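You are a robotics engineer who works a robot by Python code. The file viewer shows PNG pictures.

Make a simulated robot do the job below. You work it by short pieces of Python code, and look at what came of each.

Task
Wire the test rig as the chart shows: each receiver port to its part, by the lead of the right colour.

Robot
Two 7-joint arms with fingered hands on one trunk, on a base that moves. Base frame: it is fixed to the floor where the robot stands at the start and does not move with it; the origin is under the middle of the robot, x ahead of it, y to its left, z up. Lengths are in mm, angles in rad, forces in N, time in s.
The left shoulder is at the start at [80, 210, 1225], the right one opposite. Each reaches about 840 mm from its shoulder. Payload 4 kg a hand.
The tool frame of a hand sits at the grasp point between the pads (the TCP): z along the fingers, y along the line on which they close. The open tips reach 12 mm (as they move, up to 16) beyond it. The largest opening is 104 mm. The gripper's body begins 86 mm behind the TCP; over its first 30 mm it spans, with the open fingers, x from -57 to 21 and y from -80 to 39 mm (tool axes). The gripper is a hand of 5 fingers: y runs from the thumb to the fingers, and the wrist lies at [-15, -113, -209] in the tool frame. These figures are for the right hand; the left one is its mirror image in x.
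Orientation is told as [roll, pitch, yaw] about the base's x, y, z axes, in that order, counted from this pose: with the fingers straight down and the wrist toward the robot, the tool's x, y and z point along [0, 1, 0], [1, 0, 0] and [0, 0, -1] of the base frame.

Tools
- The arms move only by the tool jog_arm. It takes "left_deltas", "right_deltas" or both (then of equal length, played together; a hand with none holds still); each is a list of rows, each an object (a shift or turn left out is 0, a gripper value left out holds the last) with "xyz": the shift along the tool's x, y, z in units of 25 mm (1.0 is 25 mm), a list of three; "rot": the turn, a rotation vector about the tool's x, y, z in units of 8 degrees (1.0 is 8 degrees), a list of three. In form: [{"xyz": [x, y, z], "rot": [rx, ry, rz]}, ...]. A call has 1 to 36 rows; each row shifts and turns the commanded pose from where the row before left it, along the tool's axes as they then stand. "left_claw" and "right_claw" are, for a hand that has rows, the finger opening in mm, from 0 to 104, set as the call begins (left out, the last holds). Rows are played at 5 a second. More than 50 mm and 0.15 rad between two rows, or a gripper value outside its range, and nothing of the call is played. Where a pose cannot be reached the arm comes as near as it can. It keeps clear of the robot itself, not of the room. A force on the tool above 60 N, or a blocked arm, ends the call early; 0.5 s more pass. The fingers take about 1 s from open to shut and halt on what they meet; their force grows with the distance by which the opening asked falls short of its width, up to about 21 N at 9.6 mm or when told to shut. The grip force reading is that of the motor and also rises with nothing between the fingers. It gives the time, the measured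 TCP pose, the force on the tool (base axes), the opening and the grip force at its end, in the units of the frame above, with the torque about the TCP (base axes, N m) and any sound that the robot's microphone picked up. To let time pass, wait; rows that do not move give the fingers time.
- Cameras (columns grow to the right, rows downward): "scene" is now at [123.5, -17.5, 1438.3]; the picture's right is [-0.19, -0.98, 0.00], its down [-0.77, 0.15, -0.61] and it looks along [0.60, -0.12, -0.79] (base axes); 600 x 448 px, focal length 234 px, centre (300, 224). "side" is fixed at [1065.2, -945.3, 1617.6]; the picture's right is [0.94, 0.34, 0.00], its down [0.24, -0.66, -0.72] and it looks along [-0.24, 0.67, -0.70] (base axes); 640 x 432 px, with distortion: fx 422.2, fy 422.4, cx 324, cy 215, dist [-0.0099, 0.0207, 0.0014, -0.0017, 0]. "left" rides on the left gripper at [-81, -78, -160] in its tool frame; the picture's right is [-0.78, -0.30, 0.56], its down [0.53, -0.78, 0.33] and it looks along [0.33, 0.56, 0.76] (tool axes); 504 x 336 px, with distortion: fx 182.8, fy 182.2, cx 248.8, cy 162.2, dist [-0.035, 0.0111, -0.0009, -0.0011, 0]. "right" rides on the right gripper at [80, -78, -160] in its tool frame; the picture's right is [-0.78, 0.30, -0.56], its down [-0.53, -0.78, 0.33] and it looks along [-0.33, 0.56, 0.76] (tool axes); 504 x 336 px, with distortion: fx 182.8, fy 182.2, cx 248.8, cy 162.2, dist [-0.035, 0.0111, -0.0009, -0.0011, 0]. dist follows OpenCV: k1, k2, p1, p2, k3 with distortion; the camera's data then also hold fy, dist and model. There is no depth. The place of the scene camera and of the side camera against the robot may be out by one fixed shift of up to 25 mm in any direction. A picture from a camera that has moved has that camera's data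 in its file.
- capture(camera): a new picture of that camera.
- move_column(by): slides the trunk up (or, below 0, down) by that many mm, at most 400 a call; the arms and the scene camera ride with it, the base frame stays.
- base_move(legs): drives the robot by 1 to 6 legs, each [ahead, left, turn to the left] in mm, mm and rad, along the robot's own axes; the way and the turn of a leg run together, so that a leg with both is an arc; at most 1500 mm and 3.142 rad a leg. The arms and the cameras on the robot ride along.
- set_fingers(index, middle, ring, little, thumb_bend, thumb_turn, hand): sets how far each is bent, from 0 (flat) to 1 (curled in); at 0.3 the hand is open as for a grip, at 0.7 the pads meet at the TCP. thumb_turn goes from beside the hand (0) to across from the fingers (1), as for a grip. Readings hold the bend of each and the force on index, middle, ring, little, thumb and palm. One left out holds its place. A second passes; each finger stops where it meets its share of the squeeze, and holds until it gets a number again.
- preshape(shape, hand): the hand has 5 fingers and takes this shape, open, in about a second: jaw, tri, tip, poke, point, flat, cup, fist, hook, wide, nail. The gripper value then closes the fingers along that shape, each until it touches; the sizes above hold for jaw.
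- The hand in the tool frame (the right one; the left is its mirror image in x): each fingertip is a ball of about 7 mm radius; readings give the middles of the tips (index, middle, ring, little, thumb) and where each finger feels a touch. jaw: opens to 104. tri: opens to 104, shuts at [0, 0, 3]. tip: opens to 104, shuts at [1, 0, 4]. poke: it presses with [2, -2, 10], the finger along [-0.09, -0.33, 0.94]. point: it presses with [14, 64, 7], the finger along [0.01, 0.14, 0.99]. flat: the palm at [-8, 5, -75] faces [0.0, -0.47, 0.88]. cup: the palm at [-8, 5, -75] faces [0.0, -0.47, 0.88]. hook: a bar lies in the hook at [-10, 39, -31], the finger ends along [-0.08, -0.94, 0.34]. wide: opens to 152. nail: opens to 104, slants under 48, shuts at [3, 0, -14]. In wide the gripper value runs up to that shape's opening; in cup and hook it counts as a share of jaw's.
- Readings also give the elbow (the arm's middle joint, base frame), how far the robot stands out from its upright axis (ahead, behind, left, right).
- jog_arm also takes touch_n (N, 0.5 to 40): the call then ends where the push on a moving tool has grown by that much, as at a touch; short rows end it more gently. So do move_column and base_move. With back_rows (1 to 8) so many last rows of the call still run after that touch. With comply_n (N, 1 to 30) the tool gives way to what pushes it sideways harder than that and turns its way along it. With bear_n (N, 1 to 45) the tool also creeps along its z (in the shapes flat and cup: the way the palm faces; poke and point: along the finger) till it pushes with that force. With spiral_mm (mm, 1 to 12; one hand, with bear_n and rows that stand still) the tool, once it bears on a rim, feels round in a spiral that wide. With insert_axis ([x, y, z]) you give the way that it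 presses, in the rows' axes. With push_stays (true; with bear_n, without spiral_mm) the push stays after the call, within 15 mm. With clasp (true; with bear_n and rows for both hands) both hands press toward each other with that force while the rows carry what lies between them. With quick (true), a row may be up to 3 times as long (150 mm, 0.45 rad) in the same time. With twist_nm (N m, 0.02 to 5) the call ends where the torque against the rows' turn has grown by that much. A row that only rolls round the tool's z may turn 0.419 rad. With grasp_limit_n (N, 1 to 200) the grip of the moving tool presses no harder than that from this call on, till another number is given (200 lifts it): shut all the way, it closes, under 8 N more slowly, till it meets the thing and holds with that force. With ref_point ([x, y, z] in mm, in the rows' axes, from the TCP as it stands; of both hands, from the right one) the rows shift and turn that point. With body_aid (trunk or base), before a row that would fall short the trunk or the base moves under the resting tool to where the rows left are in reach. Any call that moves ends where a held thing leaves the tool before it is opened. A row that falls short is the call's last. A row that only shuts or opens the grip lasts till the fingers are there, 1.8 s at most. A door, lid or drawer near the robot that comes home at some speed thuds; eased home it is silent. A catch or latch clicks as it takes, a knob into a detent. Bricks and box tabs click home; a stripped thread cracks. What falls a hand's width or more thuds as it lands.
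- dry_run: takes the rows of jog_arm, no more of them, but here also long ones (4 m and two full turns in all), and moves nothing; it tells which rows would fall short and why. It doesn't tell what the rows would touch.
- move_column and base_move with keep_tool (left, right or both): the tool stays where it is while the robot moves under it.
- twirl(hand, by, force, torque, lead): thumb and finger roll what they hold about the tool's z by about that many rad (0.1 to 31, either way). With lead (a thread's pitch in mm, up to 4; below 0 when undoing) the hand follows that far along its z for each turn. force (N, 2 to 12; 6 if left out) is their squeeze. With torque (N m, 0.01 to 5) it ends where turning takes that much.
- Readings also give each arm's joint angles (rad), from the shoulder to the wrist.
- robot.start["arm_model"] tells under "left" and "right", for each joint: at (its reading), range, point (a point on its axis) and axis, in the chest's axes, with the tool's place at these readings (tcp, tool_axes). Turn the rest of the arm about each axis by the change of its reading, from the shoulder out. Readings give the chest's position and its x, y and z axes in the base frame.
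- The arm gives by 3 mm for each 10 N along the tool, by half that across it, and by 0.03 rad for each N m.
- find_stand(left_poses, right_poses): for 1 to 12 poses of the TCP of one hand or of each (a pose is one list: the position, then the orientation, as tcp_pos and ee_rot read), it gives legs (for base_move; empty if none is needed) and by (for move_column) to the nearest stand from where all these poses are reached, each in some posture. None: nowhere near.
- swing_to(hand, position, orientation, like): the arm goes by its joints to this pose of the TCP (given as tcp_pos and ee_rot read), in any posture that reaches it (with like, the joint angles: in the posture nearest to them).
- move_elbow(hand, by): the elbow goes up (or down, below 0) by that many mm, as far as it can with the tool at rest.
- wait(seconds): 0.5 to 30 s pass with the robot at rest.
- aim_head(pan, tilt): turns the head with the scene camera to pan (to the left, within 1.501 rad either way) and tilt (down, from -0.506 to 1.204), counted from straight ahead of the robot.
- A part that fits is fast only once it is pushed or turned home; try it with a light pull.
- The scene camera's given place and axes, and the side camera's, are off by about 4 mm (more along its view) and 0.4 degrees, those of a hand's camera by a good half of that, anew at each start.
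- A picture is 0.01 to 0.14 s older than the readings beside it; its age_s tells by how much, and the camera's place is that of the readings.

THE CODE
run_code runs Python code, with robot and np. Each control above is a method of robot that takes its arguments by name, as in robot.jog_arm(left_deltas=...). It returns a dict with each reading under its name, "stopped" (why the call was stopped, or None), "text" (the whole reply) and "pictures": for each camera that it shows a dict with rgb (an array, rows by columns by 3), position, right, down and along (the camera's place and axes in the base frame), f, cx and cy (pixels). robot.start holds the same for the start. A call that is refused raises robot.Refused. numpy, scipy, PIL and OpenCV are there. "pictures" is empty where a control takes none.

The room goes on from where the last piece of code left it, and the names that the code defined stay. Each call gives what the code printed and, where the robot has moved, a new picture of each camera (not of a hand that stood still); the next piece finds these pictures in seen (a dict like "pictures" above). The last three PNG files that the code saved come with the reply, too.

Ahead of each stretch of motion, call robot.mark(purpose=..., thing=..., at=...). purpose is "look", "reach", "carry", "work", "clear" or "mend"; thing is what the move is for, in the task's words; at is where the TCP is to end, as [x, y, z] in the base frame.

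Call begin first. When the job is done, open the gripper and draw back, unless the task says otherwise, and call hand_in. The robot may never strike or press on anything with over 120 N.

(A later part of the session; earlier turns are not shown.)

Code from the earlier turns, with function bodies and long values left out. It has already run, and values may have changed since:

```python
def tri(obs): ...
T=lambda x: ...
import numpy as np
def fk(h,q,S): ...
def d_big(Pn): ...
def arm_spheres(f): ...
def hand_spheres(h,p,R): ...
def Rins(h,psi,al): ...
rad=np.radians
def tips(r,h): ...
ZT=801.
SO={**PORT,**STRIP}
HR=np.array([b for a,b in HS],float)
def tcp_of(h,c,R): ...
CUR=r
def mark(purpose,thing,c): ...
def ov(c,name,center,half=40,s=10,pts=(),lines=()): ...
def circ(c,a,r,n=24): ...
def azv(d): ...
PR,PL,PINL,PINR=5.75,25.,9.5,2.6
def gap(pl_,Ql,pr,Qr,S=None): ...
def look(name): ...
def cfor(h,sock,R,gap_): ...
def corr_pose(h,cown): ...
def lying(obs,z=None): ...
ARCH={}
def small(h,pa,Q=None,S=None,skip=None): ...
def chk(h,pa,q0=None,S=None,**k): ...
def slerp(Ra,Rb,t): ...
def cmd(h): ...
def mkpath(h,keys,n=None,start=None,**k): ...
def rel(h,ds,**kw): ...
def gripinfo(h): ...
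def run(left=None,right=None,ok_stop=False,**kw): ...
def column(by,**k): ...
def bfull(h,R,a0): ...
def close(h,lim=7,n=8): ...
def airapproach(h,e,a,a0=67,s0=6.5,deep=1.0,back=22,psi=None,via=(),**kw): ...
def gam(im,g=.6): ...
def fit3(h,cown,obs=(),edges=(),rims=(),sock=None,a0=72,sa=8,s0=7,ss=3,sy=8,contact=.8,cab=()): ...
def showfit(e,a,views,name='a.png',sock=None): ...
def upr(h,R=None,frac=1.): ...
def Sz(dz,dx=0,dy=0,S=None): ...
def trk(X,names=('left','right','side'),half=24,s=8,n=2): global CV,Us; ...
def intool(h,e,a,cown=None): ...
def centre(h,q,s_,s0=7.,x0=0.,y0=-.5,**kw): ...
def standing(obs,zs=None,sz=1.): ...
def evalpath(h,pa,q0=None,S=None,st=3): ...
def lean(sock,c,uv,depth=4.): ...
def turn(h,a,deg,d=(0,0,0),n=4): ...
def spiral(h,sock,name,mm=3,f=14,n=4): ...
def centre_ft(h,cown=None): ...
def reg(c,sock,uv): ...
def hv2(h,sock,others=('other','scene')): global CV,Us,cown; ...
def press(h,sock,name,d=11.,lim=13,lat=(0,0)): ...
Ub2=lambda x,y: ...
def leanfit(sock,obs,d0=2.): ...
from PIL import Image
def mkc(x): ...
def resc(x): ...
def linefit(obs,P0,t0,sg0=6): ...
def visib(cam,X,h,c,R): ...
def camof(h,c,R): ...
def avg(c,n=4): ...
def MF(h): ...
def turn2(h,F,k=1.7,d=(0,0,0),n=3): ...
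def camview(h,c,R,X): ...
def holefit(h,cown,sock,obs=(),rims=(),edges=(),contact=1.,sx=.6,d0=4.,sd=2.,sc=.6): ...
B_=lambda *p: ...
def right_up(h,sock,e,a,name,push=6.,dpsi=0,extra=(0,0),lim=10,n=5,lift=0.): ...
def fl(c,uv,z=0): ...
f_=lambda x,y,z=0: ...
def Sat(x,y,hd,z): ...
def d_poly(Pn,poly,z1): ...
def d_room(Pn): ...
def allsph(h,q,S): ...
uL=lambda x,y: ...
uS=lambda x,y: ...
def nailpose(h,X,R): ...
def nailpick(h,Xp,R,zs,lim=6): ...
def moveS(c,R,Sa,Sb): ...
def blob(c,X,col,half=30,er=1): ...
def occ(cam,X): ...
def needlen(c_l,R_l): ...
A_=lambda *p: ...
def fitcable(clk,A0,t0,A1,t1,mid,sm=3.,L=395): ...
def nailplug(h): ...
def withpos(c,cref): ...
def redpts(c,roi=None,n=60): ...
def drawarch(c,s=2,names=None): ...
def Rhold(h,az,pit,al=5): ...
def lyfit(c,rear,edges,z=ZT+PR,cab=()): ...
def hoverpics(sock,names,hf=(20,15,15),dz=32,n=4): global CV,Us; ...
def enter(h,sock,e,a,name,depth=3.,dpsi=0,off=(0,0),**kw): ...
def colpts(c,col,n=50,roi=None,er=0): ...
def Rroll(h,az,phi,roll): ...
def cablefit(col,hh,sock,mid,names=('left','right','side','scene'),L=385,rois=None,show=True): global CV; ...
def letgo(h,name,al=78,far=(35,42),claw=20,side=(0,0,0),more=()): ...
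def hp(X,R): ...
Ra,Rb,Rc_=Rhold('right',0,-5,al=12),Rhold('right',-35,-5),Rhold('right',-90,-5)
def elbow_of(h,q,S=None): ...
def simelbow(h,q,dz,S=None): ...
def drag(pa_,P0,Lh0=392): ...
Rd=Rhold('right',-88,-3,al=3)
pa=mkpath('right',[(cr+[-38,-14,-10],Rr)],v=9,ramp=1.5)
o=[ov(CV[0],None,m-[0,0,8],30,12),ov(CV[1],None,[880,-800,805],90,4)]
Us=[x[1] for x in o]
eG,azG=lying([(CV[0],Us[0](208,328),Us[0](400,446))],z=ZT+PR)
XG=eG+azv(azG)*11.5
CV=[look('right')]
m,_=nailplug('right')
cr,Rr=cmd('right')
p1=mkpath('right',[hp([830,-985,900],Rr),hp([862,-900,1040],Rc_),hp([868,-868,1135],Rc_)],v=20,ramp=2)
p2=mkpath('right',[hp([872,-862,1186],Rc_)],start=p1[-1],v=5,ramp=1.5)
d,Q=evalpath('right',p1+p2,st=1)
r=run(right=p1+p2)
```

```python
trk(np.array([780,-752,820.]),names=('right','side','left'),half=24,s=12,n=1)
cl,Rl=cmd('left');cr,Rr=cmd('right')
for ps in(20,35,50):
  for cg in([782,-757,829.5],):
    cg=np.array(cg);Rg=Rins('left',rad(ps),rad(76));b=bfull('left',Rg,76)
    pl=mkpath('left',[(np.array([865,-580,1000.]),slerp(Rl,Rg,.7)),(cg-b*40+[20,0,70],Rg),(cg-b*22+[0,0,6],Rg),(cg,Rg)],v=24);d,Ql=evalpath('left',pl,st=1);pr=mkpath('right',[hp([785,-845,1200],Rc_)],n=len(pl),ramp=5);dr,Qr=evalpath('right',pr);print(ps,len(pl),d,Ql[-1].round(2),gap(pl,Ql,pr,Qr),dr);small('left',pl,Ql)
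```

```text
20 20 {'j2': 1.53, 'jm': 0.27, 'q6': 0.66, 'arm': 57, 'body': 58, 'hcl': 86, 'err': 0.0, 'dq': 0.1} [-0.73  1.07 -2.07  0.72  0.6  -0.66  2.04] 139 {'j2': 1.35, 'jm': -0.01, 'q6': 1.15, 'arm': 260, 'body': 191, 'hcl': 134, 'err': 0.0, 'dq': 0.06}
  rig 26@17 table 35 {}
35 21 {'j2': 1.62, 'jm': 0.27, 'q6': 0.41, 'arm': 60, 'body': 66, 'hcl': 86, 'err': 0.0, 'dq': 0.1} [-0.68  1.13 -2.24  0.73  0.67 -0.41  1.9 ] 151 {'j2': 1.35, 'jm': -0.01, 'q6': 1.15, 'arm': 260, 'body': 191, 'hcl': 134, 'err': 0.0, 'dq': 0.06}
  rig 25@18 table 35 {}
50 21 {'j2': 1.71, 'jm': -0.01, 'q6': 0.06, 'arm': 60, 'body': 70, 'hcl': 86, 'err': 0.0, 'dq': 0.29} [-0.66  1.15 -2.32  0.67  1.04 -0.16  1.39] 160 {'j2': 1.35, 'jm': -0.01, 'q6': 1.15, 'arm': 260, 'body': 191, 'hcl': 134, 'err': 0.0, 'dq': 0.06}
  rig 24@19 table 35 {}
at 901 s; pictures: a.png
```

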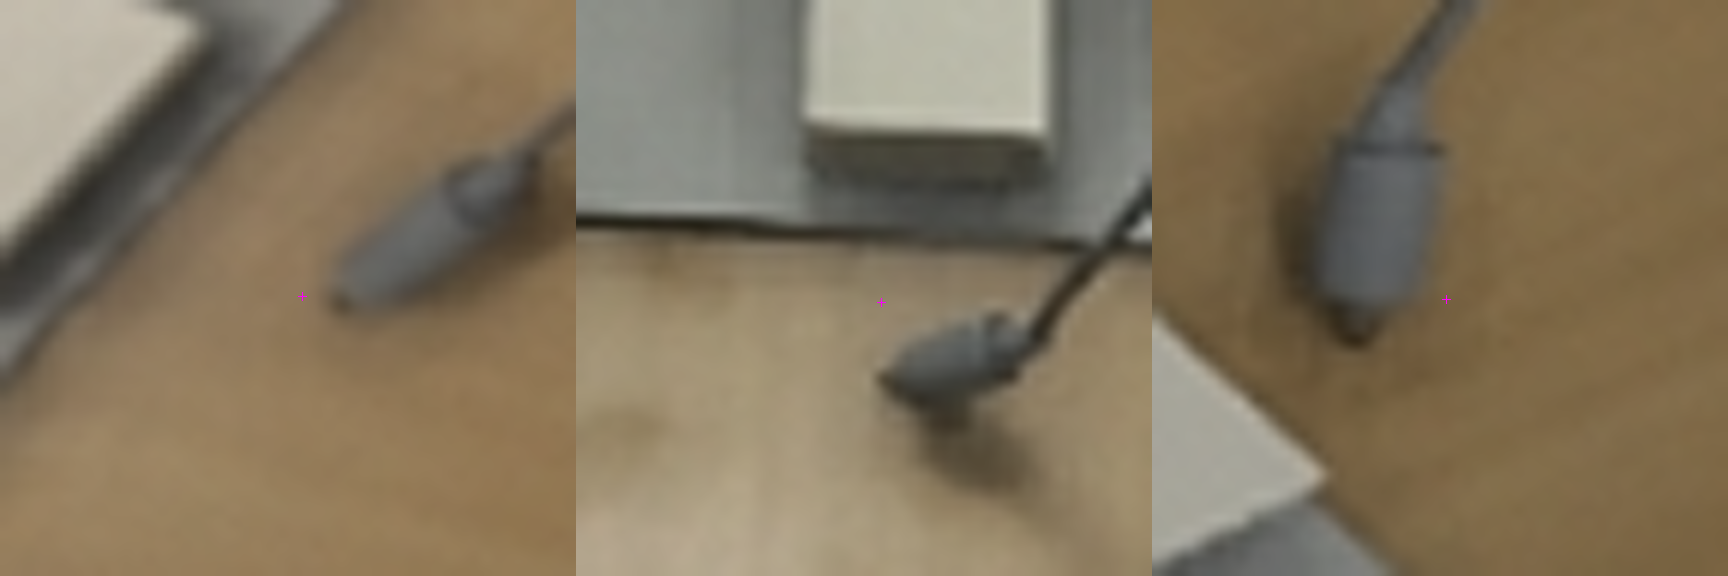

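```python
tp=T(tri([(CV[0],Us[0](340,303)),(CV[1],Us[1](309,380)),(CV[2],Us[2](200,335))])[0]);print(tp.round(1))
cg=np.array([tp[0],tp[1],829.5]);Rg=Rins('left',rad(35),rad(76));b=bfull('left',Rg,76);so_=cg-b*28+[0,0,12]
Rh2=Rhold('right',-62,-5);Xh=np.r_[tp[:2]+azv(-62)[:2]*84,1203]
pl=mkpath('left',[(np.array([865,-580,1000.]),slerp(Rl,Rg,.7)),(so_+[28,15,65],Rg),(so_,Rg)],v=24);Ql=chk('left',pl)
pr=mkpath('right',[hp(Xh-[-12,0,9],slerp(Rr,Rh2,.8)),hp(Xh,Rh2)],n=len(pl)-3,ramp=3);pr+=pr[-1:]*3;dr,Qr=evalpath('right',pr);print(dr,gap(pl,Ql,pr,Qr))
mark('reach','grey lead, free plug',cg);r=run(left=pl,right=pr,left_claw=28);gripinfo('right')
trk(cg,names=('left','right','side'),half=28,s=10,n=2)
```

```text
[ 781.8 -755.5  799.4]
left n 19 armcl 60 handcl 86 jm 0.27 err 0.0 sw [119, 127, 135, 142, 150, 155, 158] qend [-0.57  1.17 -2.25  0.86  0.6  -0.42  1.93]
  rig 31@18 table 47 {}
{'j2': 1.35, 'jm': 0.11, 'q6': 1.12, 'arm': 260, 'body': 208, 'hcl': 134, 'err': 0.0, 'dq': 0.06} 151
left c [ 799.  -731.1  841.7] sw 150 jm 0.42 armcl 81 F [-0.5  0.3  0.2] w 28.2 ff [0.0, 0.0]
right c [ 826.3 -835.3 1183.2] sw 76 jm 0.1 armcl 288 F [-0.7  0.6 -0.5] w 7.2 ff [4.8, 4.9]
  err {'left': [1.1, 1.5, 0.2], 'right': [1.3, -1.8, -1.8]}
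  tips [[4.2, 8.1, -13.5], [-8.3, -2.0, -59.3], [2.7, -13.0, -15.0]] touch [[2.7, 4.9, -12.3], None, None, None, [3.4, -6.5, -13.8]] [4.8, 0.0, 0.0, 0.0, 4.9, 0.0]
at 906 s; pictures: scene, right, left, side, a.png
```

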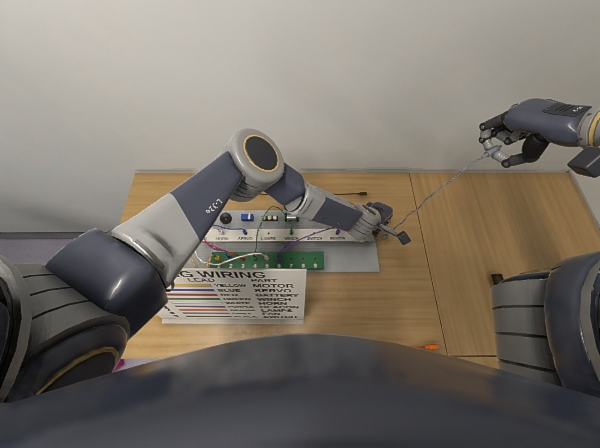

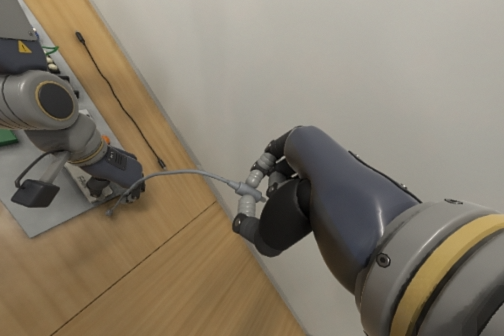

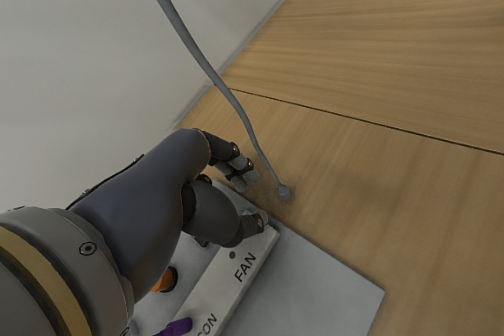

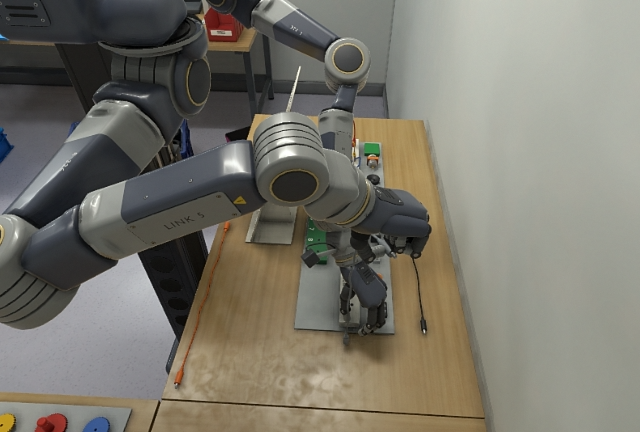

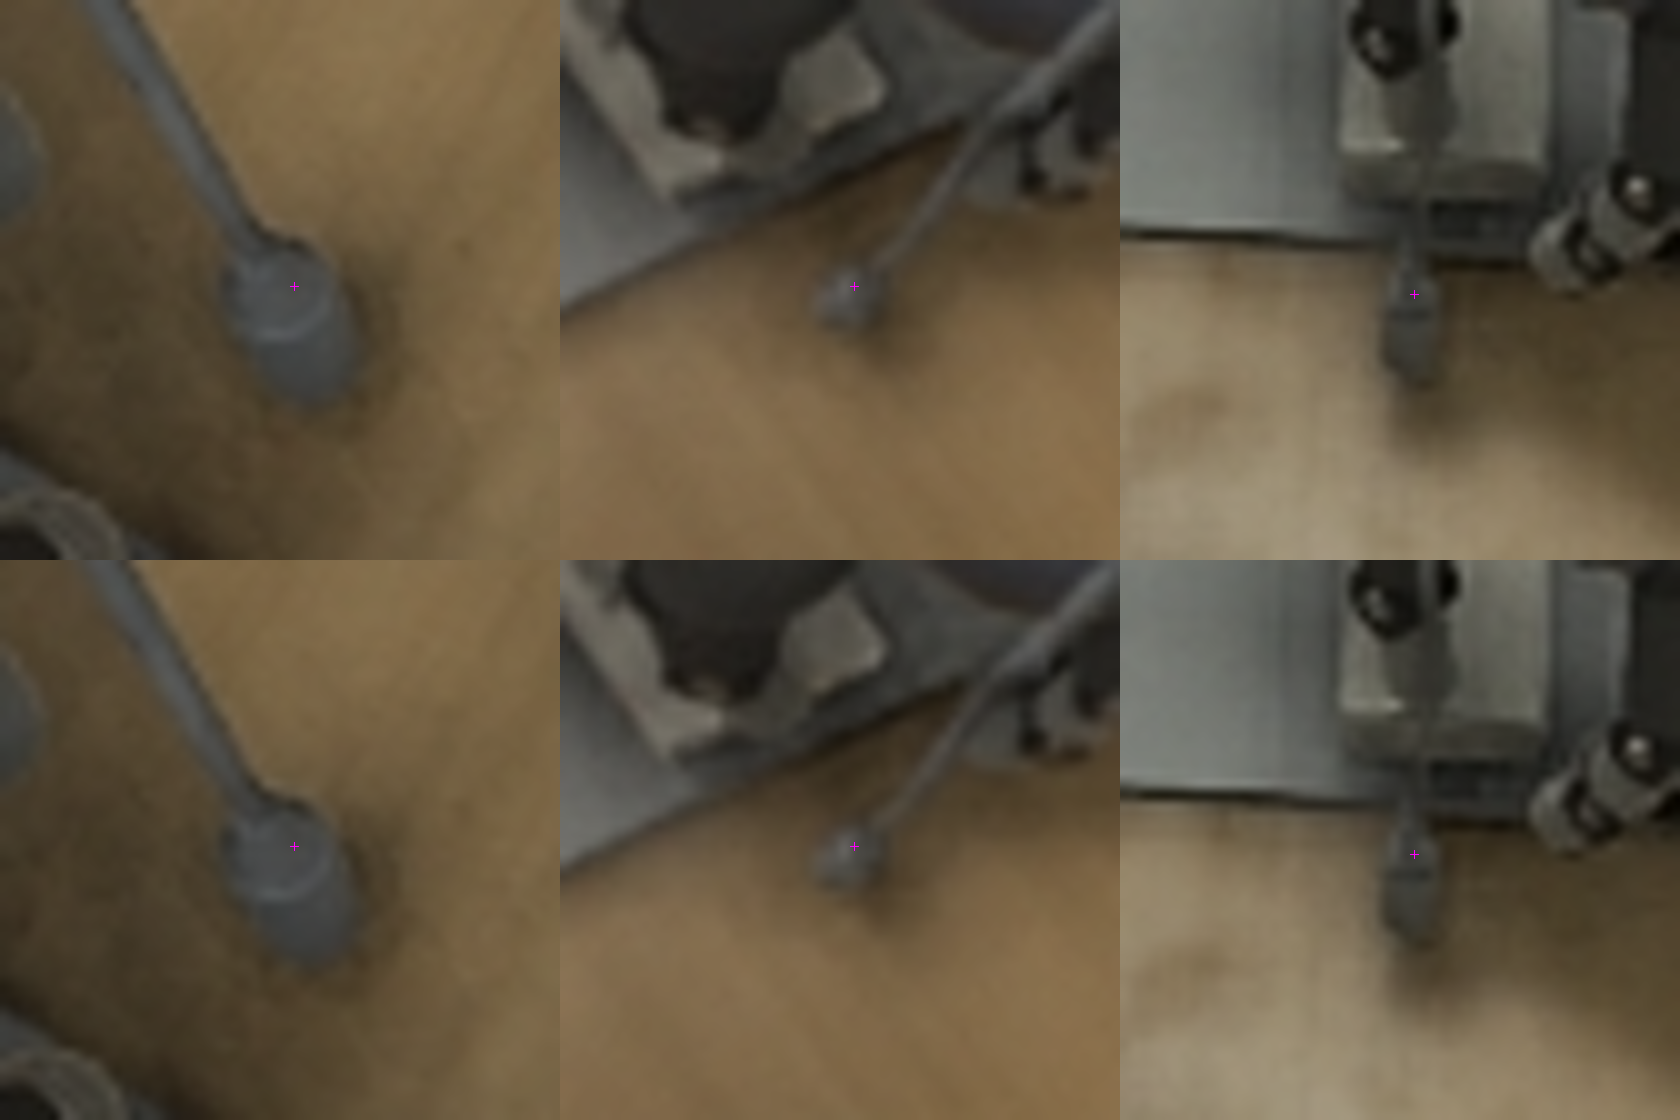

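```python
e,a=standing([(CV[0],Us[0](280,292),Us[0](310,360),.3),(CV[1],Us[1](288,302),None,1.),(CV[2],Us[2](292,295),Us[2](294,356),.8)],zs=ZT)
mark('reach','grey lead, free plug',e+a*6)
r=airapproach('left',e,a,a0=77,s0=6,deep=1,back=14,psi=35,left_claw=24)
trk(e+a*10,names=('left','side'),half=24,s=12,n=1)
```

```text
rear [ 781.3 -753.7  833.3] a [ 0.06  0.03 -1.  ] res [ 0.6 -0.5  0.2 -0.4  0.1 -2.4  0.1 -2.3  0.1 -2.6  0.1  0.1 -2.1]
left n 6 armcl 61 handcl 152 jm 0.42 err 0.0 sw [155, 157] qend [-0.68  1.08 -2.12  0.74  0.57 -0.52  1.83]
  rig 22@2 table 33 {}
  gap 198
left c [ 780.2 -755.3  826.9] sw 156 jm 0.46 armcl 61 F [ 0.2 -0.3 -0.1] w 25.1 ff [0.0, 0.1]
  err {'left': [-0.5, -1.3, -0.3]}
at 908 s; pictures: scene, left, side, a.png
```

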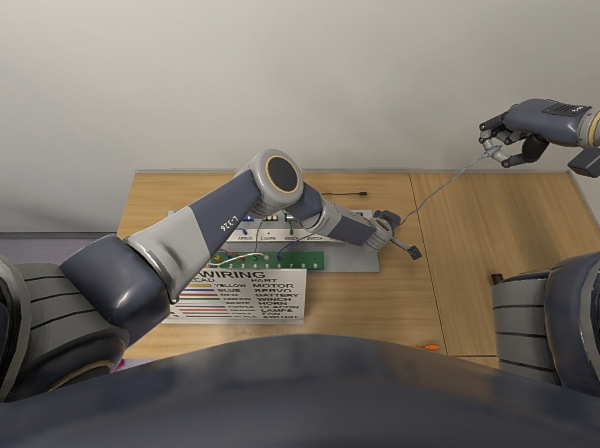

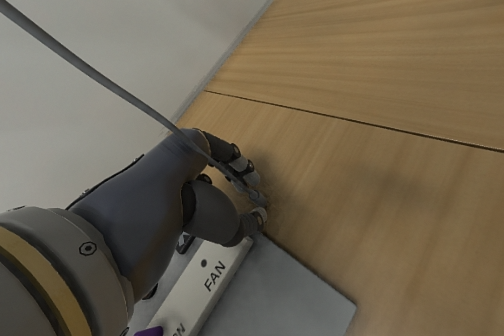

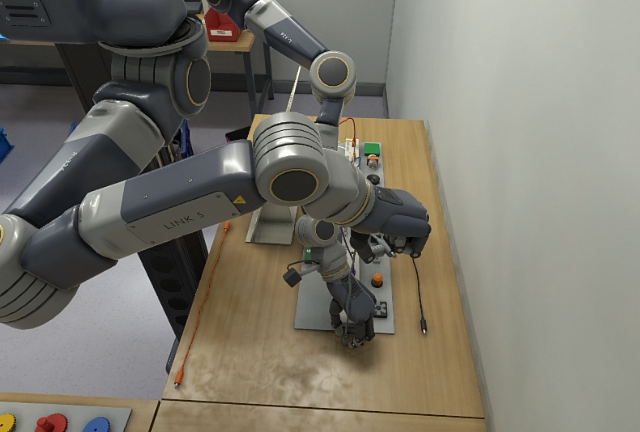

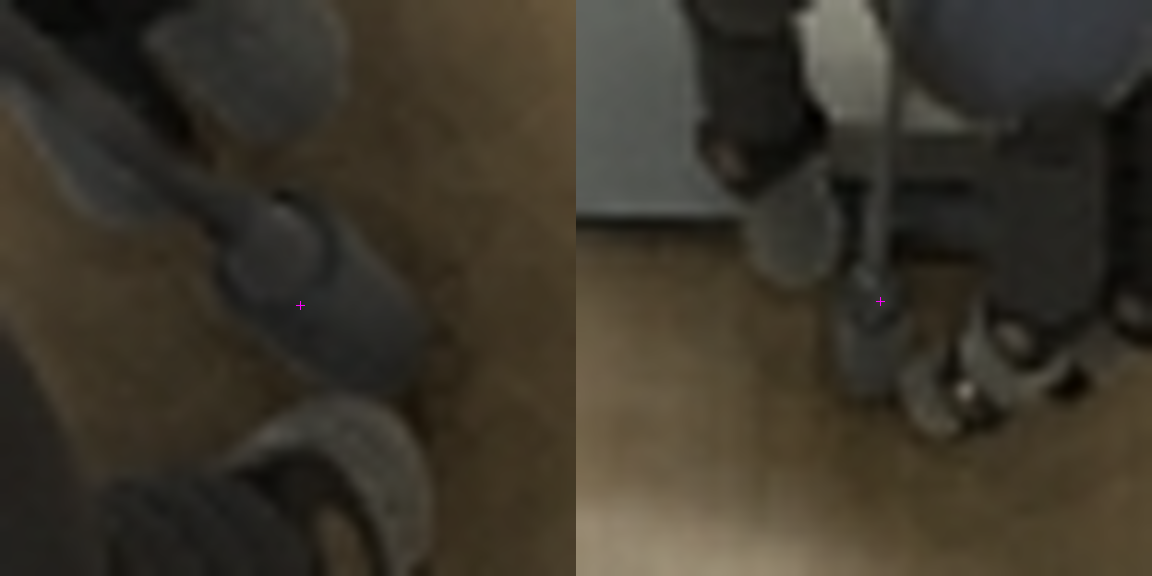

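```python
e,a=standing([(CV[0],Us[0](280,254),Us[0](365,335),.3),(CV[1],Us[1](297,300),Us[1](295,368),1.2)],zs=ZT,sz=1.5)
q,s_=intool('left',e,a,CV[0])
assert np.hypot(*q[:2])<6
centre('left',q,s_,s0=6,x0=-1.2,y0=1.,hs=());r=close('left',7,n=7)
trk(e+a*10,names=('left','side'),half=24,s=12,n=1);Image.fromarray(gam(np.array(Image.open('a.png')))).save('a.png')
```

```text
rear [ 780.1 -755.9  834.1] a [ 0.08  0.05 -1.  ] res [ 0.1 -0.1  0.1 -0.1 -0.1 -1.3  0.5 -1.4  0.2  0.1 -0.8]
  axis at fingertip level: xy [-0.4  0.5] s 7.2 alpha 75 ay 0
left c [ 780.5 -755.1  829.2] sw 156 jm 0.46 armcl 61 F [0.  0.4 0. ] w 5.9 ff [3.4, 3.4]
  tips [[-8.6, 9.4, 3.6], [8.0, 5.9, 2.5], [-0.1, -12.2, 2.0]] touch [[-5.3, 5.0, 3.8], [2.9, 1.8, 6.5], None, None, [-1.2, -6.2, 2.1]] [3.4, 0.7, 0.0, 0.0, 3.4, 0.1]
at 911 s; pictures: scene, left, side, a.png
```

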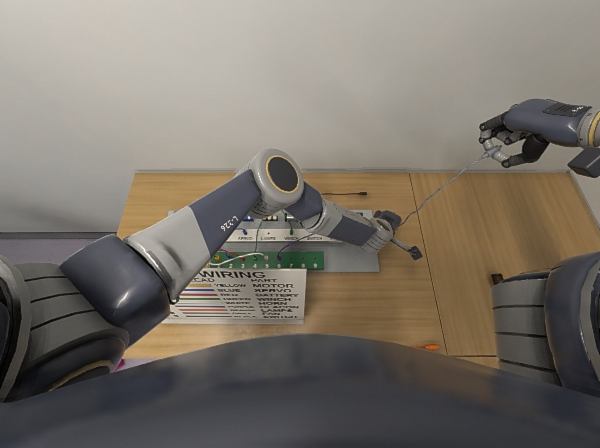

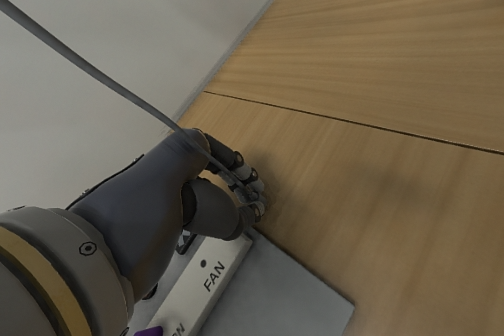

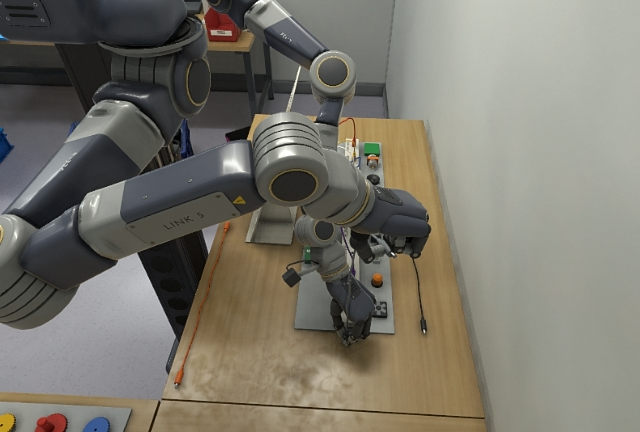

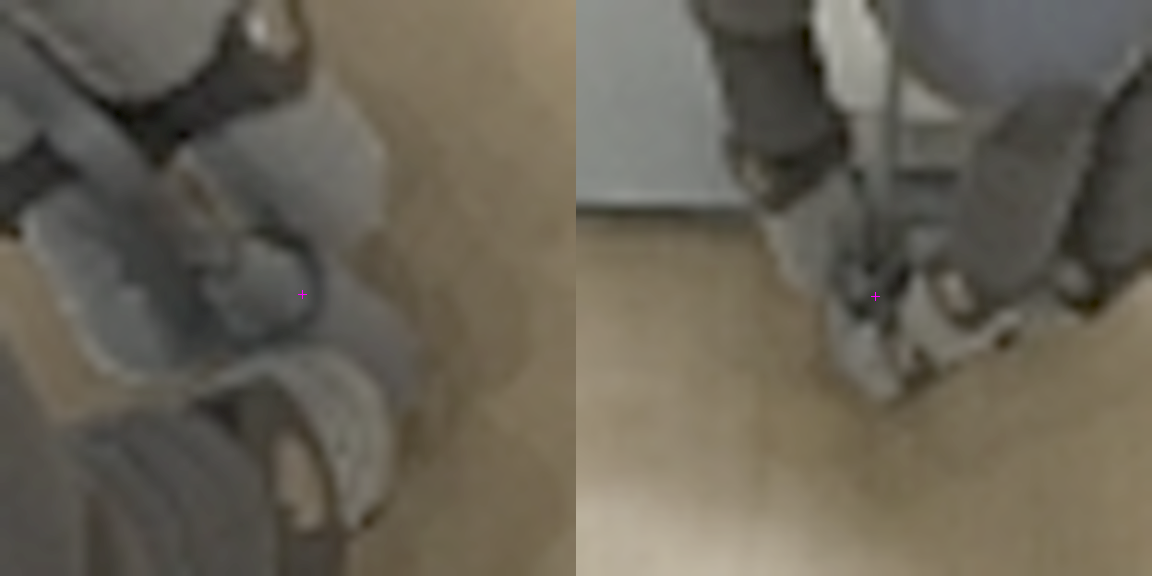

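```python
cl,Rl=cmd('left');d=-Rl[:,0]*2.6-Rl[:,1]*1.;d[2]=-1.;mark('mend','grey lead, free plug',cl+d)
r=rel('left',[[0,0,0]]*2+[d/2]*2,left_claw=16,hs=());r=close('left',7,n=6)
trk(e+a*10,names=('left','side'),half=24,s=12,n=1);Image.fromarray(gam(np.array(Image.open('a.png')))).save('a.png')
```

```text
left c [ 777.2 -755.5  827.9] sw 156 jm 0.47 armcl 59 F [-0.3 -0.1  1.6] w 3.1 ff [2.4, 5.0]
  tips [[-9.4, 8.6, 3.9], [8.8, 8.5, 3.9], [0.3, -11.1, 2.9]] touch [[-5.2, 5.7, 2.0], [4.9, 4.4, 6.9], None, None, [-0.7, -5.0, 4.4]] [2.4, 3.3, 0.0, 0.0, 5.0, 0.0]
at 915 s; pictures: scene, side, a.png
```

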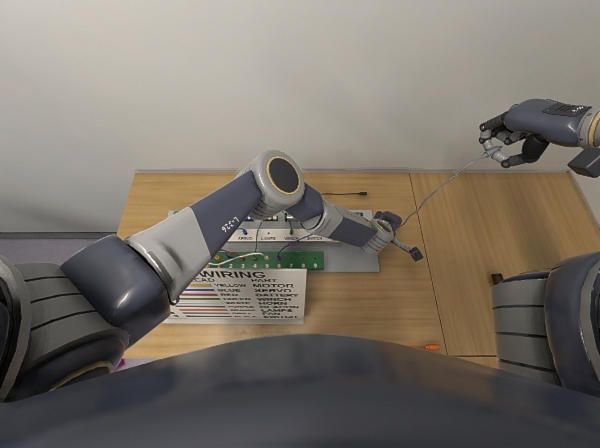

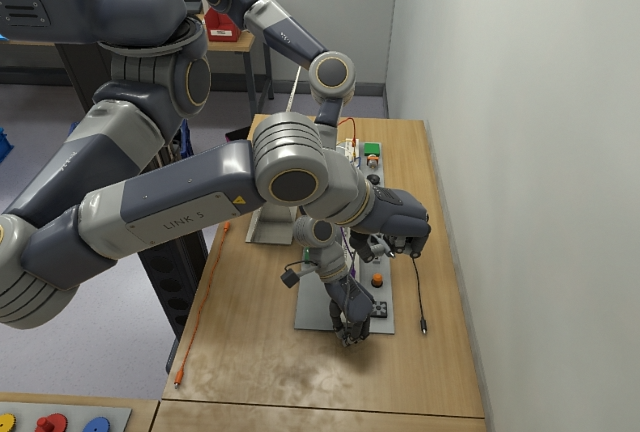

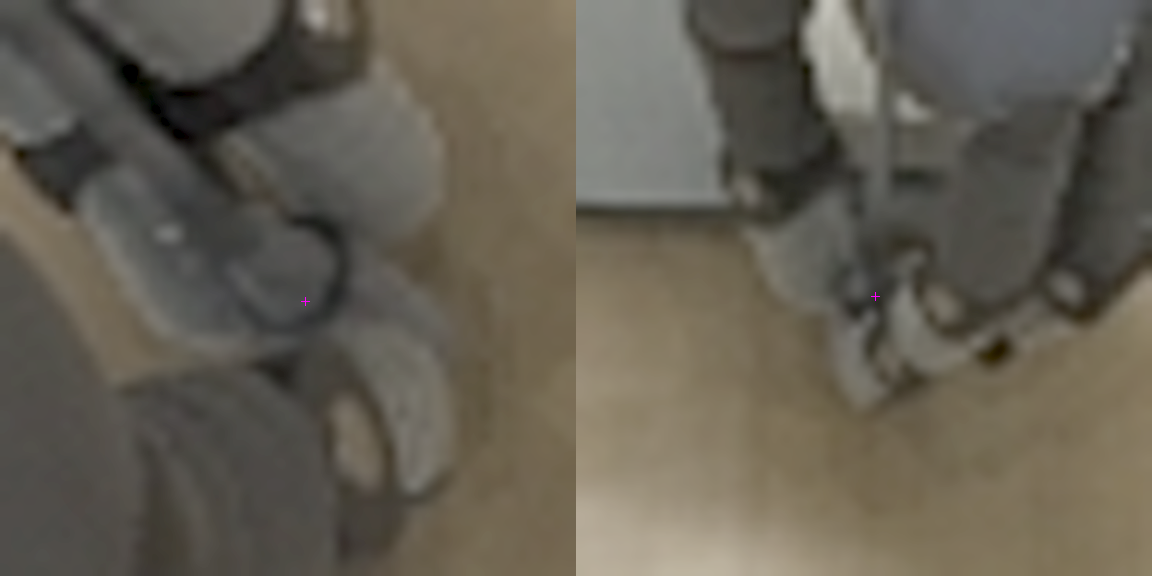

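```python
e,a=fit3('left',CV[0],obs=[(CV[0],Us[0](285,270),0,.3)],edges=[(CV[0],Us[0](375,255),.4),(CV[0],Us[0](425,297),.4)],a0=78,s0=5.5,sy=5,contact=1.2)
S1=Sz(76);cl,Rl=cmd('left');cr,Rr=cmd('right');up=np.array([0,0,76.])
R8=upr('left',Rins('left',rad(100),rad(78)));c8=cfor('left',8,R8,27)
def carry8(cl,Rl,cr,Rr):
    pl=mkpath('left',[(np.array([850,-680,935.]),slerp(Rl,R8,.15)),(np.array([862,-560,935.]),slerp(Rl,R8,.6)),(np.array([800,-488,910.]),slerp(Rl,R8,.95)),(c8+[35,0,8],R8),(c8,R8)],start=(cl,Rl),v=19)
    pr=mkpath('right',[hp([880,-760,1255],Rhold('right',-68,-5)),hp([860,-670,1205],Rhold('right',-75,-5)),hp([800,-635,1150],Rhold('right',-75,-5))],start=(cr,Rr),n=len(pl));return pl,pr
pl,pr=carry8(cl+up,Rl,cr+up,Rr);dl,Ql=evalpath('left',pl,S=S1,st=1);d,Qr=evalpath('right',pr,S=S1,st=1);print(len(pl),dl,Ql[-1].round(2));small('left',pl,Ql,S1);print(d,Qr[-1].round(2),gap(pl,Ql,pr,Qr,S=S1))
print([int(np.linalg.norm(p[0]+[0,0,17]-q_[0])) for p,q_ in zip(pr,pl)])
print([int((np.linalg.norm(hand_spheres('left',tcp_of('left',*p),p[1])[0][:,None]-ARCH['purple'][None],axis=-1)-HR[:,None]).min()) for p in pl])
```

```text
left alpha 78.7 ay -0.6 s 6.8 rear(tool) [-2.   1.4 -3.1] a [ 0.04  0.01 -1.  ] tip-hole  sd [2.4 0.6 1.9] 
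  res [ 0.1  0.   0.1 -0.   0.5  0.3  0.8  0.4  0.1 -0.1]
25 {'j2': 1.35, 'jm': -0.01, 'q6': 0.02, 'arm': 98, 'body': 65, 'hcl': 26, 'err': 0.0, 'dq': 0.11} [ 0.11  1.18 -2.58  1.24  0.03  0.33  1.2 ]
  rig 57@20 table 83 {'purple': '-12@23'}
{'j2': 1.36, 'jm': 0.12, 'q6': 1.08, 'arm': 237, 'body': 85, 'hcl': 126, 'err': 0.0, 'dq': 0.08} [ 1.34  1.04 -1.99  2.34  0.3  -1.24  0.87] 183
[382, 374, 365, 356, 349, 344, 341, 339, 338, 337, 335, 332, 329, 326, 326, 329, 333, 336, 335, 336, 336, 335, 332, 330, 329]
[110, 107, 104, 104, 103, 96, 88, 80, 73, 71, 71, 75, 83, 83, 80, 72, 62, 53, 42, 28, 13, 3, -2, -10, -10]
at 915 s; pictures: none, as the robot has not moved
```

```python
q0=np.array(CUR['left_joint angles'])
for dz in(0,-10,-20,-35):
    q1=simelbow('left',q0,dz,S1);dl,Ql=evalpath('left',pl,q0=q1,S=S1,st=1);print(dz,q1.round(2),dl,Ql[-1].round(2),Ql[np.argmin(abs(Ql[:,5]))].round(2))
Ql=evalpath('left',pl,S=S1)[1]
for dz in(-20,-40,-60):
    q1=simelbow('left',Ql[-1],dz,S1);f=fk('left',q1,S1);Pn,rs=arm_spheres(f);print(dz,q1.round(2),int((d_big(Pn)-rs).min()))
```

```text
0 [-0.68  1.08 -2.1   0.76  0.55 -0.55  1.83] {'j2': 1.35, 'jm': -0.01, 'q6': 0.02, 'arm': 98, 'body': 65, 'hcl': 26, 'err': 0.0, 'dq': 0.11} [ 0.11  1.18 -2.58  1.24  0.03  0.33  1.2 ] [-0.21  1.3  -2.43  1.02  0.58 -0.02  1.52]
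-10 [-0.66  1.04 -2.02  0.76  0.51 -0.56  1.77] {'j2': 1.35, 'jm': -0.01, 'q6': 0.02, 'arm': 94, 'body': 64, 'hcl': 26, 'err': 0.0, 'dq': 0.16} [ 0.11  1.18 -2.58  1.24  0.03  0.33  1.2 ] [-0.2   1.3  -2.43  1.02  0.69 -0.02  1.41]
-20 [-0.64  1.01 -1.93  0.76  0.47 -0.58  1.71] {'j2': 1.35, 'jm': -0.01, 'q6': 0.02, 'arm': 90, 'body': 63, 'hcl': 26, 'err': 0.0, 'dq': 0.27} [ 0.11  1.18 -2.58  1.24  0.03  0.33  1.2 ] [-0.2   1.29 -2.42  1.02  0.81 -0.02  1.28]
-35 [-0.63  0.96 -1.81  0.76  0.41 -0.6   1.62] {'j2': 1.35, 'jm': -0.01, 'q6': 0.03, 'arm': 84, 'body': 60, 'hcl': 26, 'err': 0.0, 'dq': 0.34} [ 0.11  1.18 -2.58  1.24  0.03  0.33  1.2 ] [-0.19  1.29 -2.4   1.02  1.02 -0.03  1.05]
-20 [ 0.21  1.11 -2.46  1.24 -0.44  0.35  1.53] 108
-40 [ 0.3   1.04 -2.36  1.24 -0.78  0.41  1.75] 105
-60 [ 0.38  0.97 -2.26  1.24 -1.06  0.49  1.89] 101
at 915 s; pictures: none, as the robot has not moved
```

```python
mark('carry','grey lead to port 8',c8);r=column(76)
pl,pr=carry8(*cmd('left'),*cmd('right'));r=run(left=pl+pl[-1:],right=pr+pr[-1:]);gripinfo('left');gripinfo('right');print(CUR['left_joint angles'])
hoverpics(8,('left','right','side'),hf=(20,20,15),dz=28)
```

```text
left c [ 776.4 -755.8  904. ] sw 158 jm 0.44 armcl 95 F [ 0.  -0.2 -0.4] w 3.2 ff [2.2, 4.7]
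right c [ 826.2 -833.6 1260.6] sw 76 jm 0.1 armcl 298 F [ 0.  -0.2 -0.9] w 5.5 ff [5.4, 5.6]
trunk [ 428.8 -471.8 1434.8]
left c [ 708.3 -480.2  877.9] sw 139 jm 0.07 armcl 108 F [0.  0.1 0.1] w 5.4 ff [3.1, 5.9]
right c [ 803.1 -639.6 1131.3] sw 68 jm 0.22 armcl 246 F [ 0.1  0.7 -0.2] w 5.8 ff [5.9, 5.9]
  err {'left': [2.2, 0.1, 0.3], 'right': [0.3, -0.1, -0.7]}
  tips [[-8.0, 8.0, 3.4], [8.8, 8.5, 3.9], [0.3, -11.1, 2.9]] touch [[-5.3, 4.8, 3.1], [5.1, 5.0, 6.0], None, None, [0.2, -5.9, 2.9]] [3.1, 4.2, 0.0, 0.0, 5.9, 0.0]
  tips [[4.6, 9.5, -12.6], [-8.3, -2.0, -59.3], [2.4, -12.7, -14.7]] touch [[2.6, 4.1, -12.2], None, None, None, [1.9, -9.1, -13.8]] [5.9, 0.0, 0.0, 0.0, 5.9, 0.0]
[0.187, 1.133, -2.491, 1.25, -0.332, 0.337, 1.466]
at 922 s; pictures: scene, right, left, side, a.png
```

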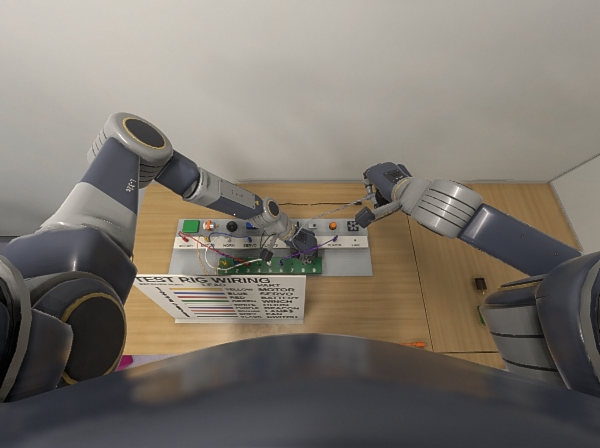

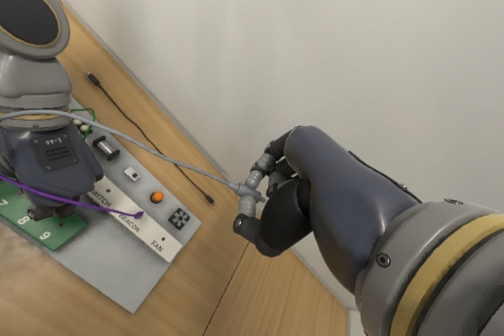

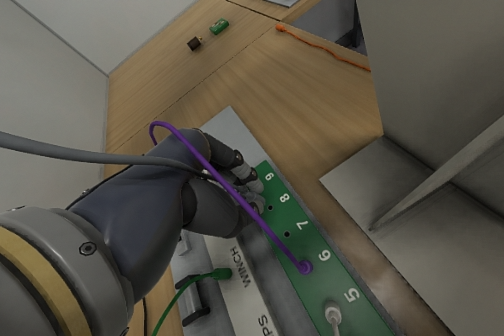

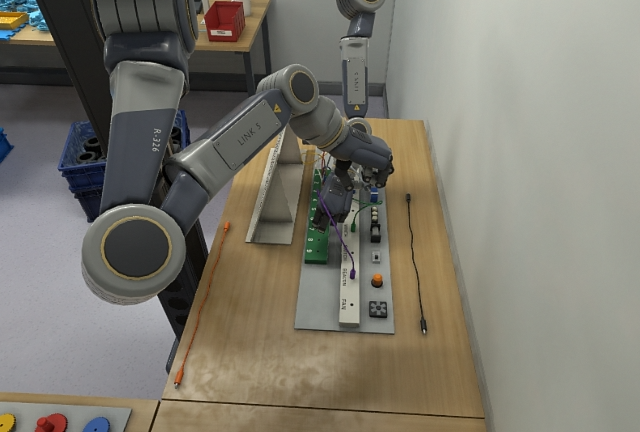

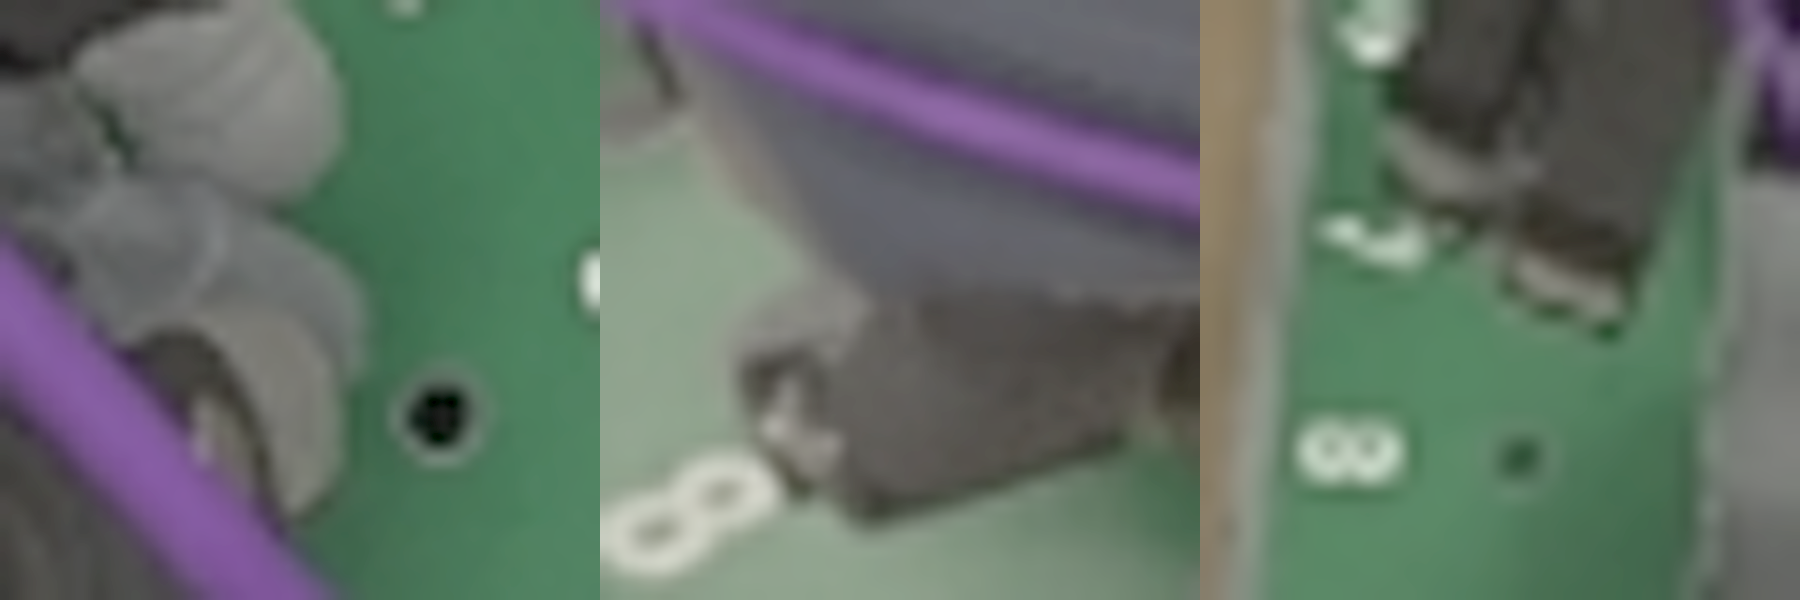

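```python
def enh(c,X,hf,s,lo=1,hi=99.5):
    im,U=ov(c,None,X,hf,s);f=im.astype(float);a_,b_=np.percentile(f,lo),np.percentile(f,hi);return np.clip((f-a_)/(b_-a_)*255,0,255).astype(np.uint8),U
cL=avg(look('left'),10);im,U=enh(cL,SO[8]+[0,0,42],20,24);Image.fromarray(im).save('a.png')
```

```text
at 922 s; pictures: a.png
```

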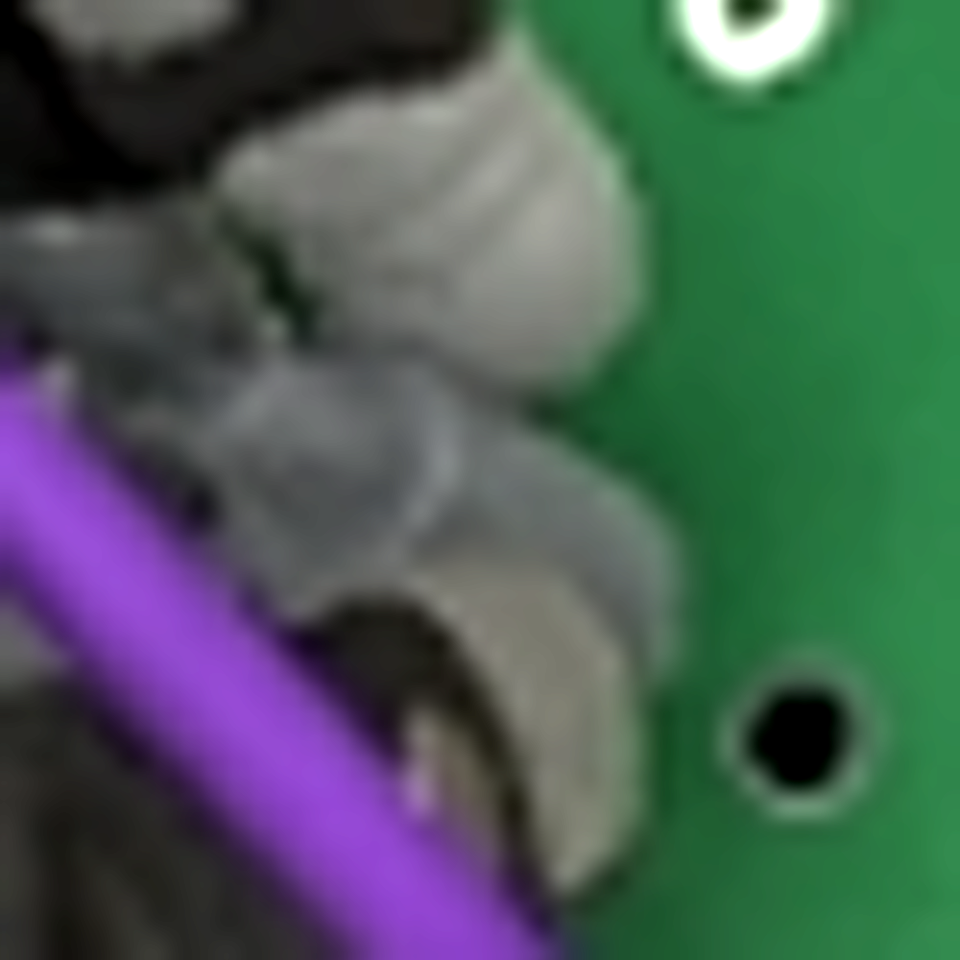

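```python
c0=reg(cL,8,U(801,737));c2=reg(CV[2],8,Us[2](320,457))
e,a=fit3('left',c0,obs=[(c0,U(336,480),0,.3)],edges=[(c0,U(500,408),.2),(c0,U(620,482),.2)],rims=[(c0,U(461,450),0,.25),(c0,U(212,495),0,.4),(c0,U(285,612),0,.4),(c0,U(685,590),PL,.2),(c0,U(670,672),PL,.25)],sock=8,a0=80,s0=6,ss=2,sy=6,contact=1.0)
showfit(e,a,[(c0,20,20),(c2,16,25)],sock=8)
```

```text
reg shift [ 0.6 -1.2  0.5]
reg shift [ 0.2 -0.3 -0.3]
left alpha 83.6 ay 0.1 s 2.5 rear(tool) [-0.9 -0.4  1. ] a [-0.09  0.   -1.  ] tip-hole [ 0.3  0.6 23.7] sd [0.3 0.6 1.2] 
  res [ 0.2 -0.6  1.1  0.1  0.7  0.9  1.2 -0.9  1.3  1.6  2.3  0.2 -1.8  0.4  0. ]
at 922 s; pictures: a.png
```

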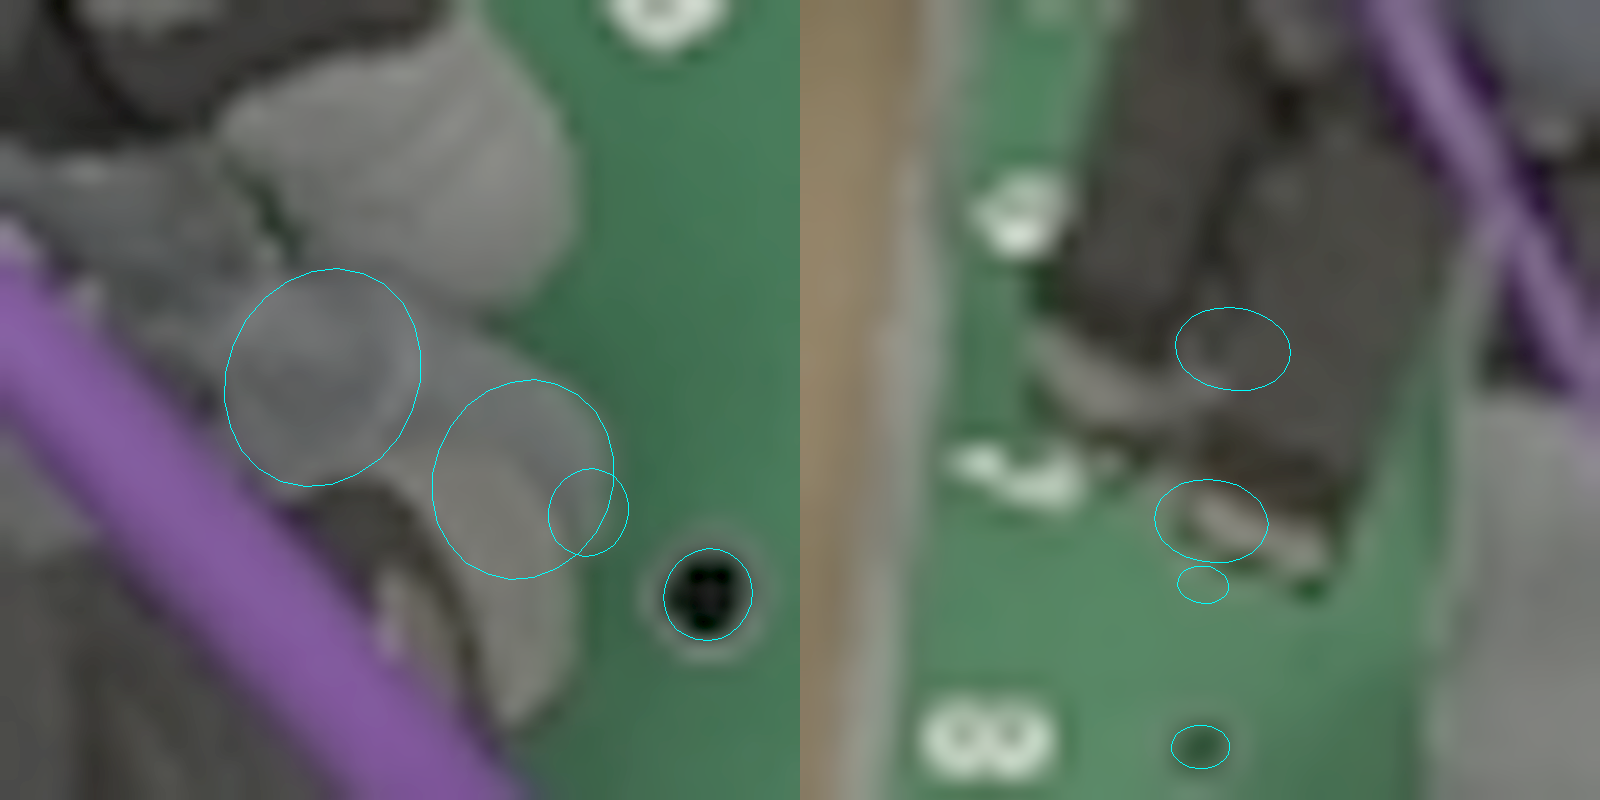

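```python
def tipsov(h,cown,cams_,X,extra=()):
    cc,R=corr_pose(h,cown);p=tcp_of(h,cc,R);ft=np.array(CUR[h+'_fingertips']);o=[]
    for c_,hf,s_ in cams_:
        L_=list(extra)
        for i in(0,1,4):
            q_=p+R@ft[i];v=q_-T(np.array(c_['position']));L_.append(circ(q_,v/np.linalg.norm(v),7))
        im=ov(c_,None,X,hf,s_,lines=L_)[0];o.append(gam(im))
    Image.fromarray(np.hstack(o)).save('a.png')
c2b=withpos(avg(look('side'),10),c2)
tipsov('left',c0,[(c0,20,24),(c2b,12,40)],SO[8]+[0,0,42]);Image.fromarray(enh(c2b,SO[8]+[0,0,42],12,40,1,97)[0]).save('b.png')
```

```text
at 922 s; pictures: a.png, b.png
```

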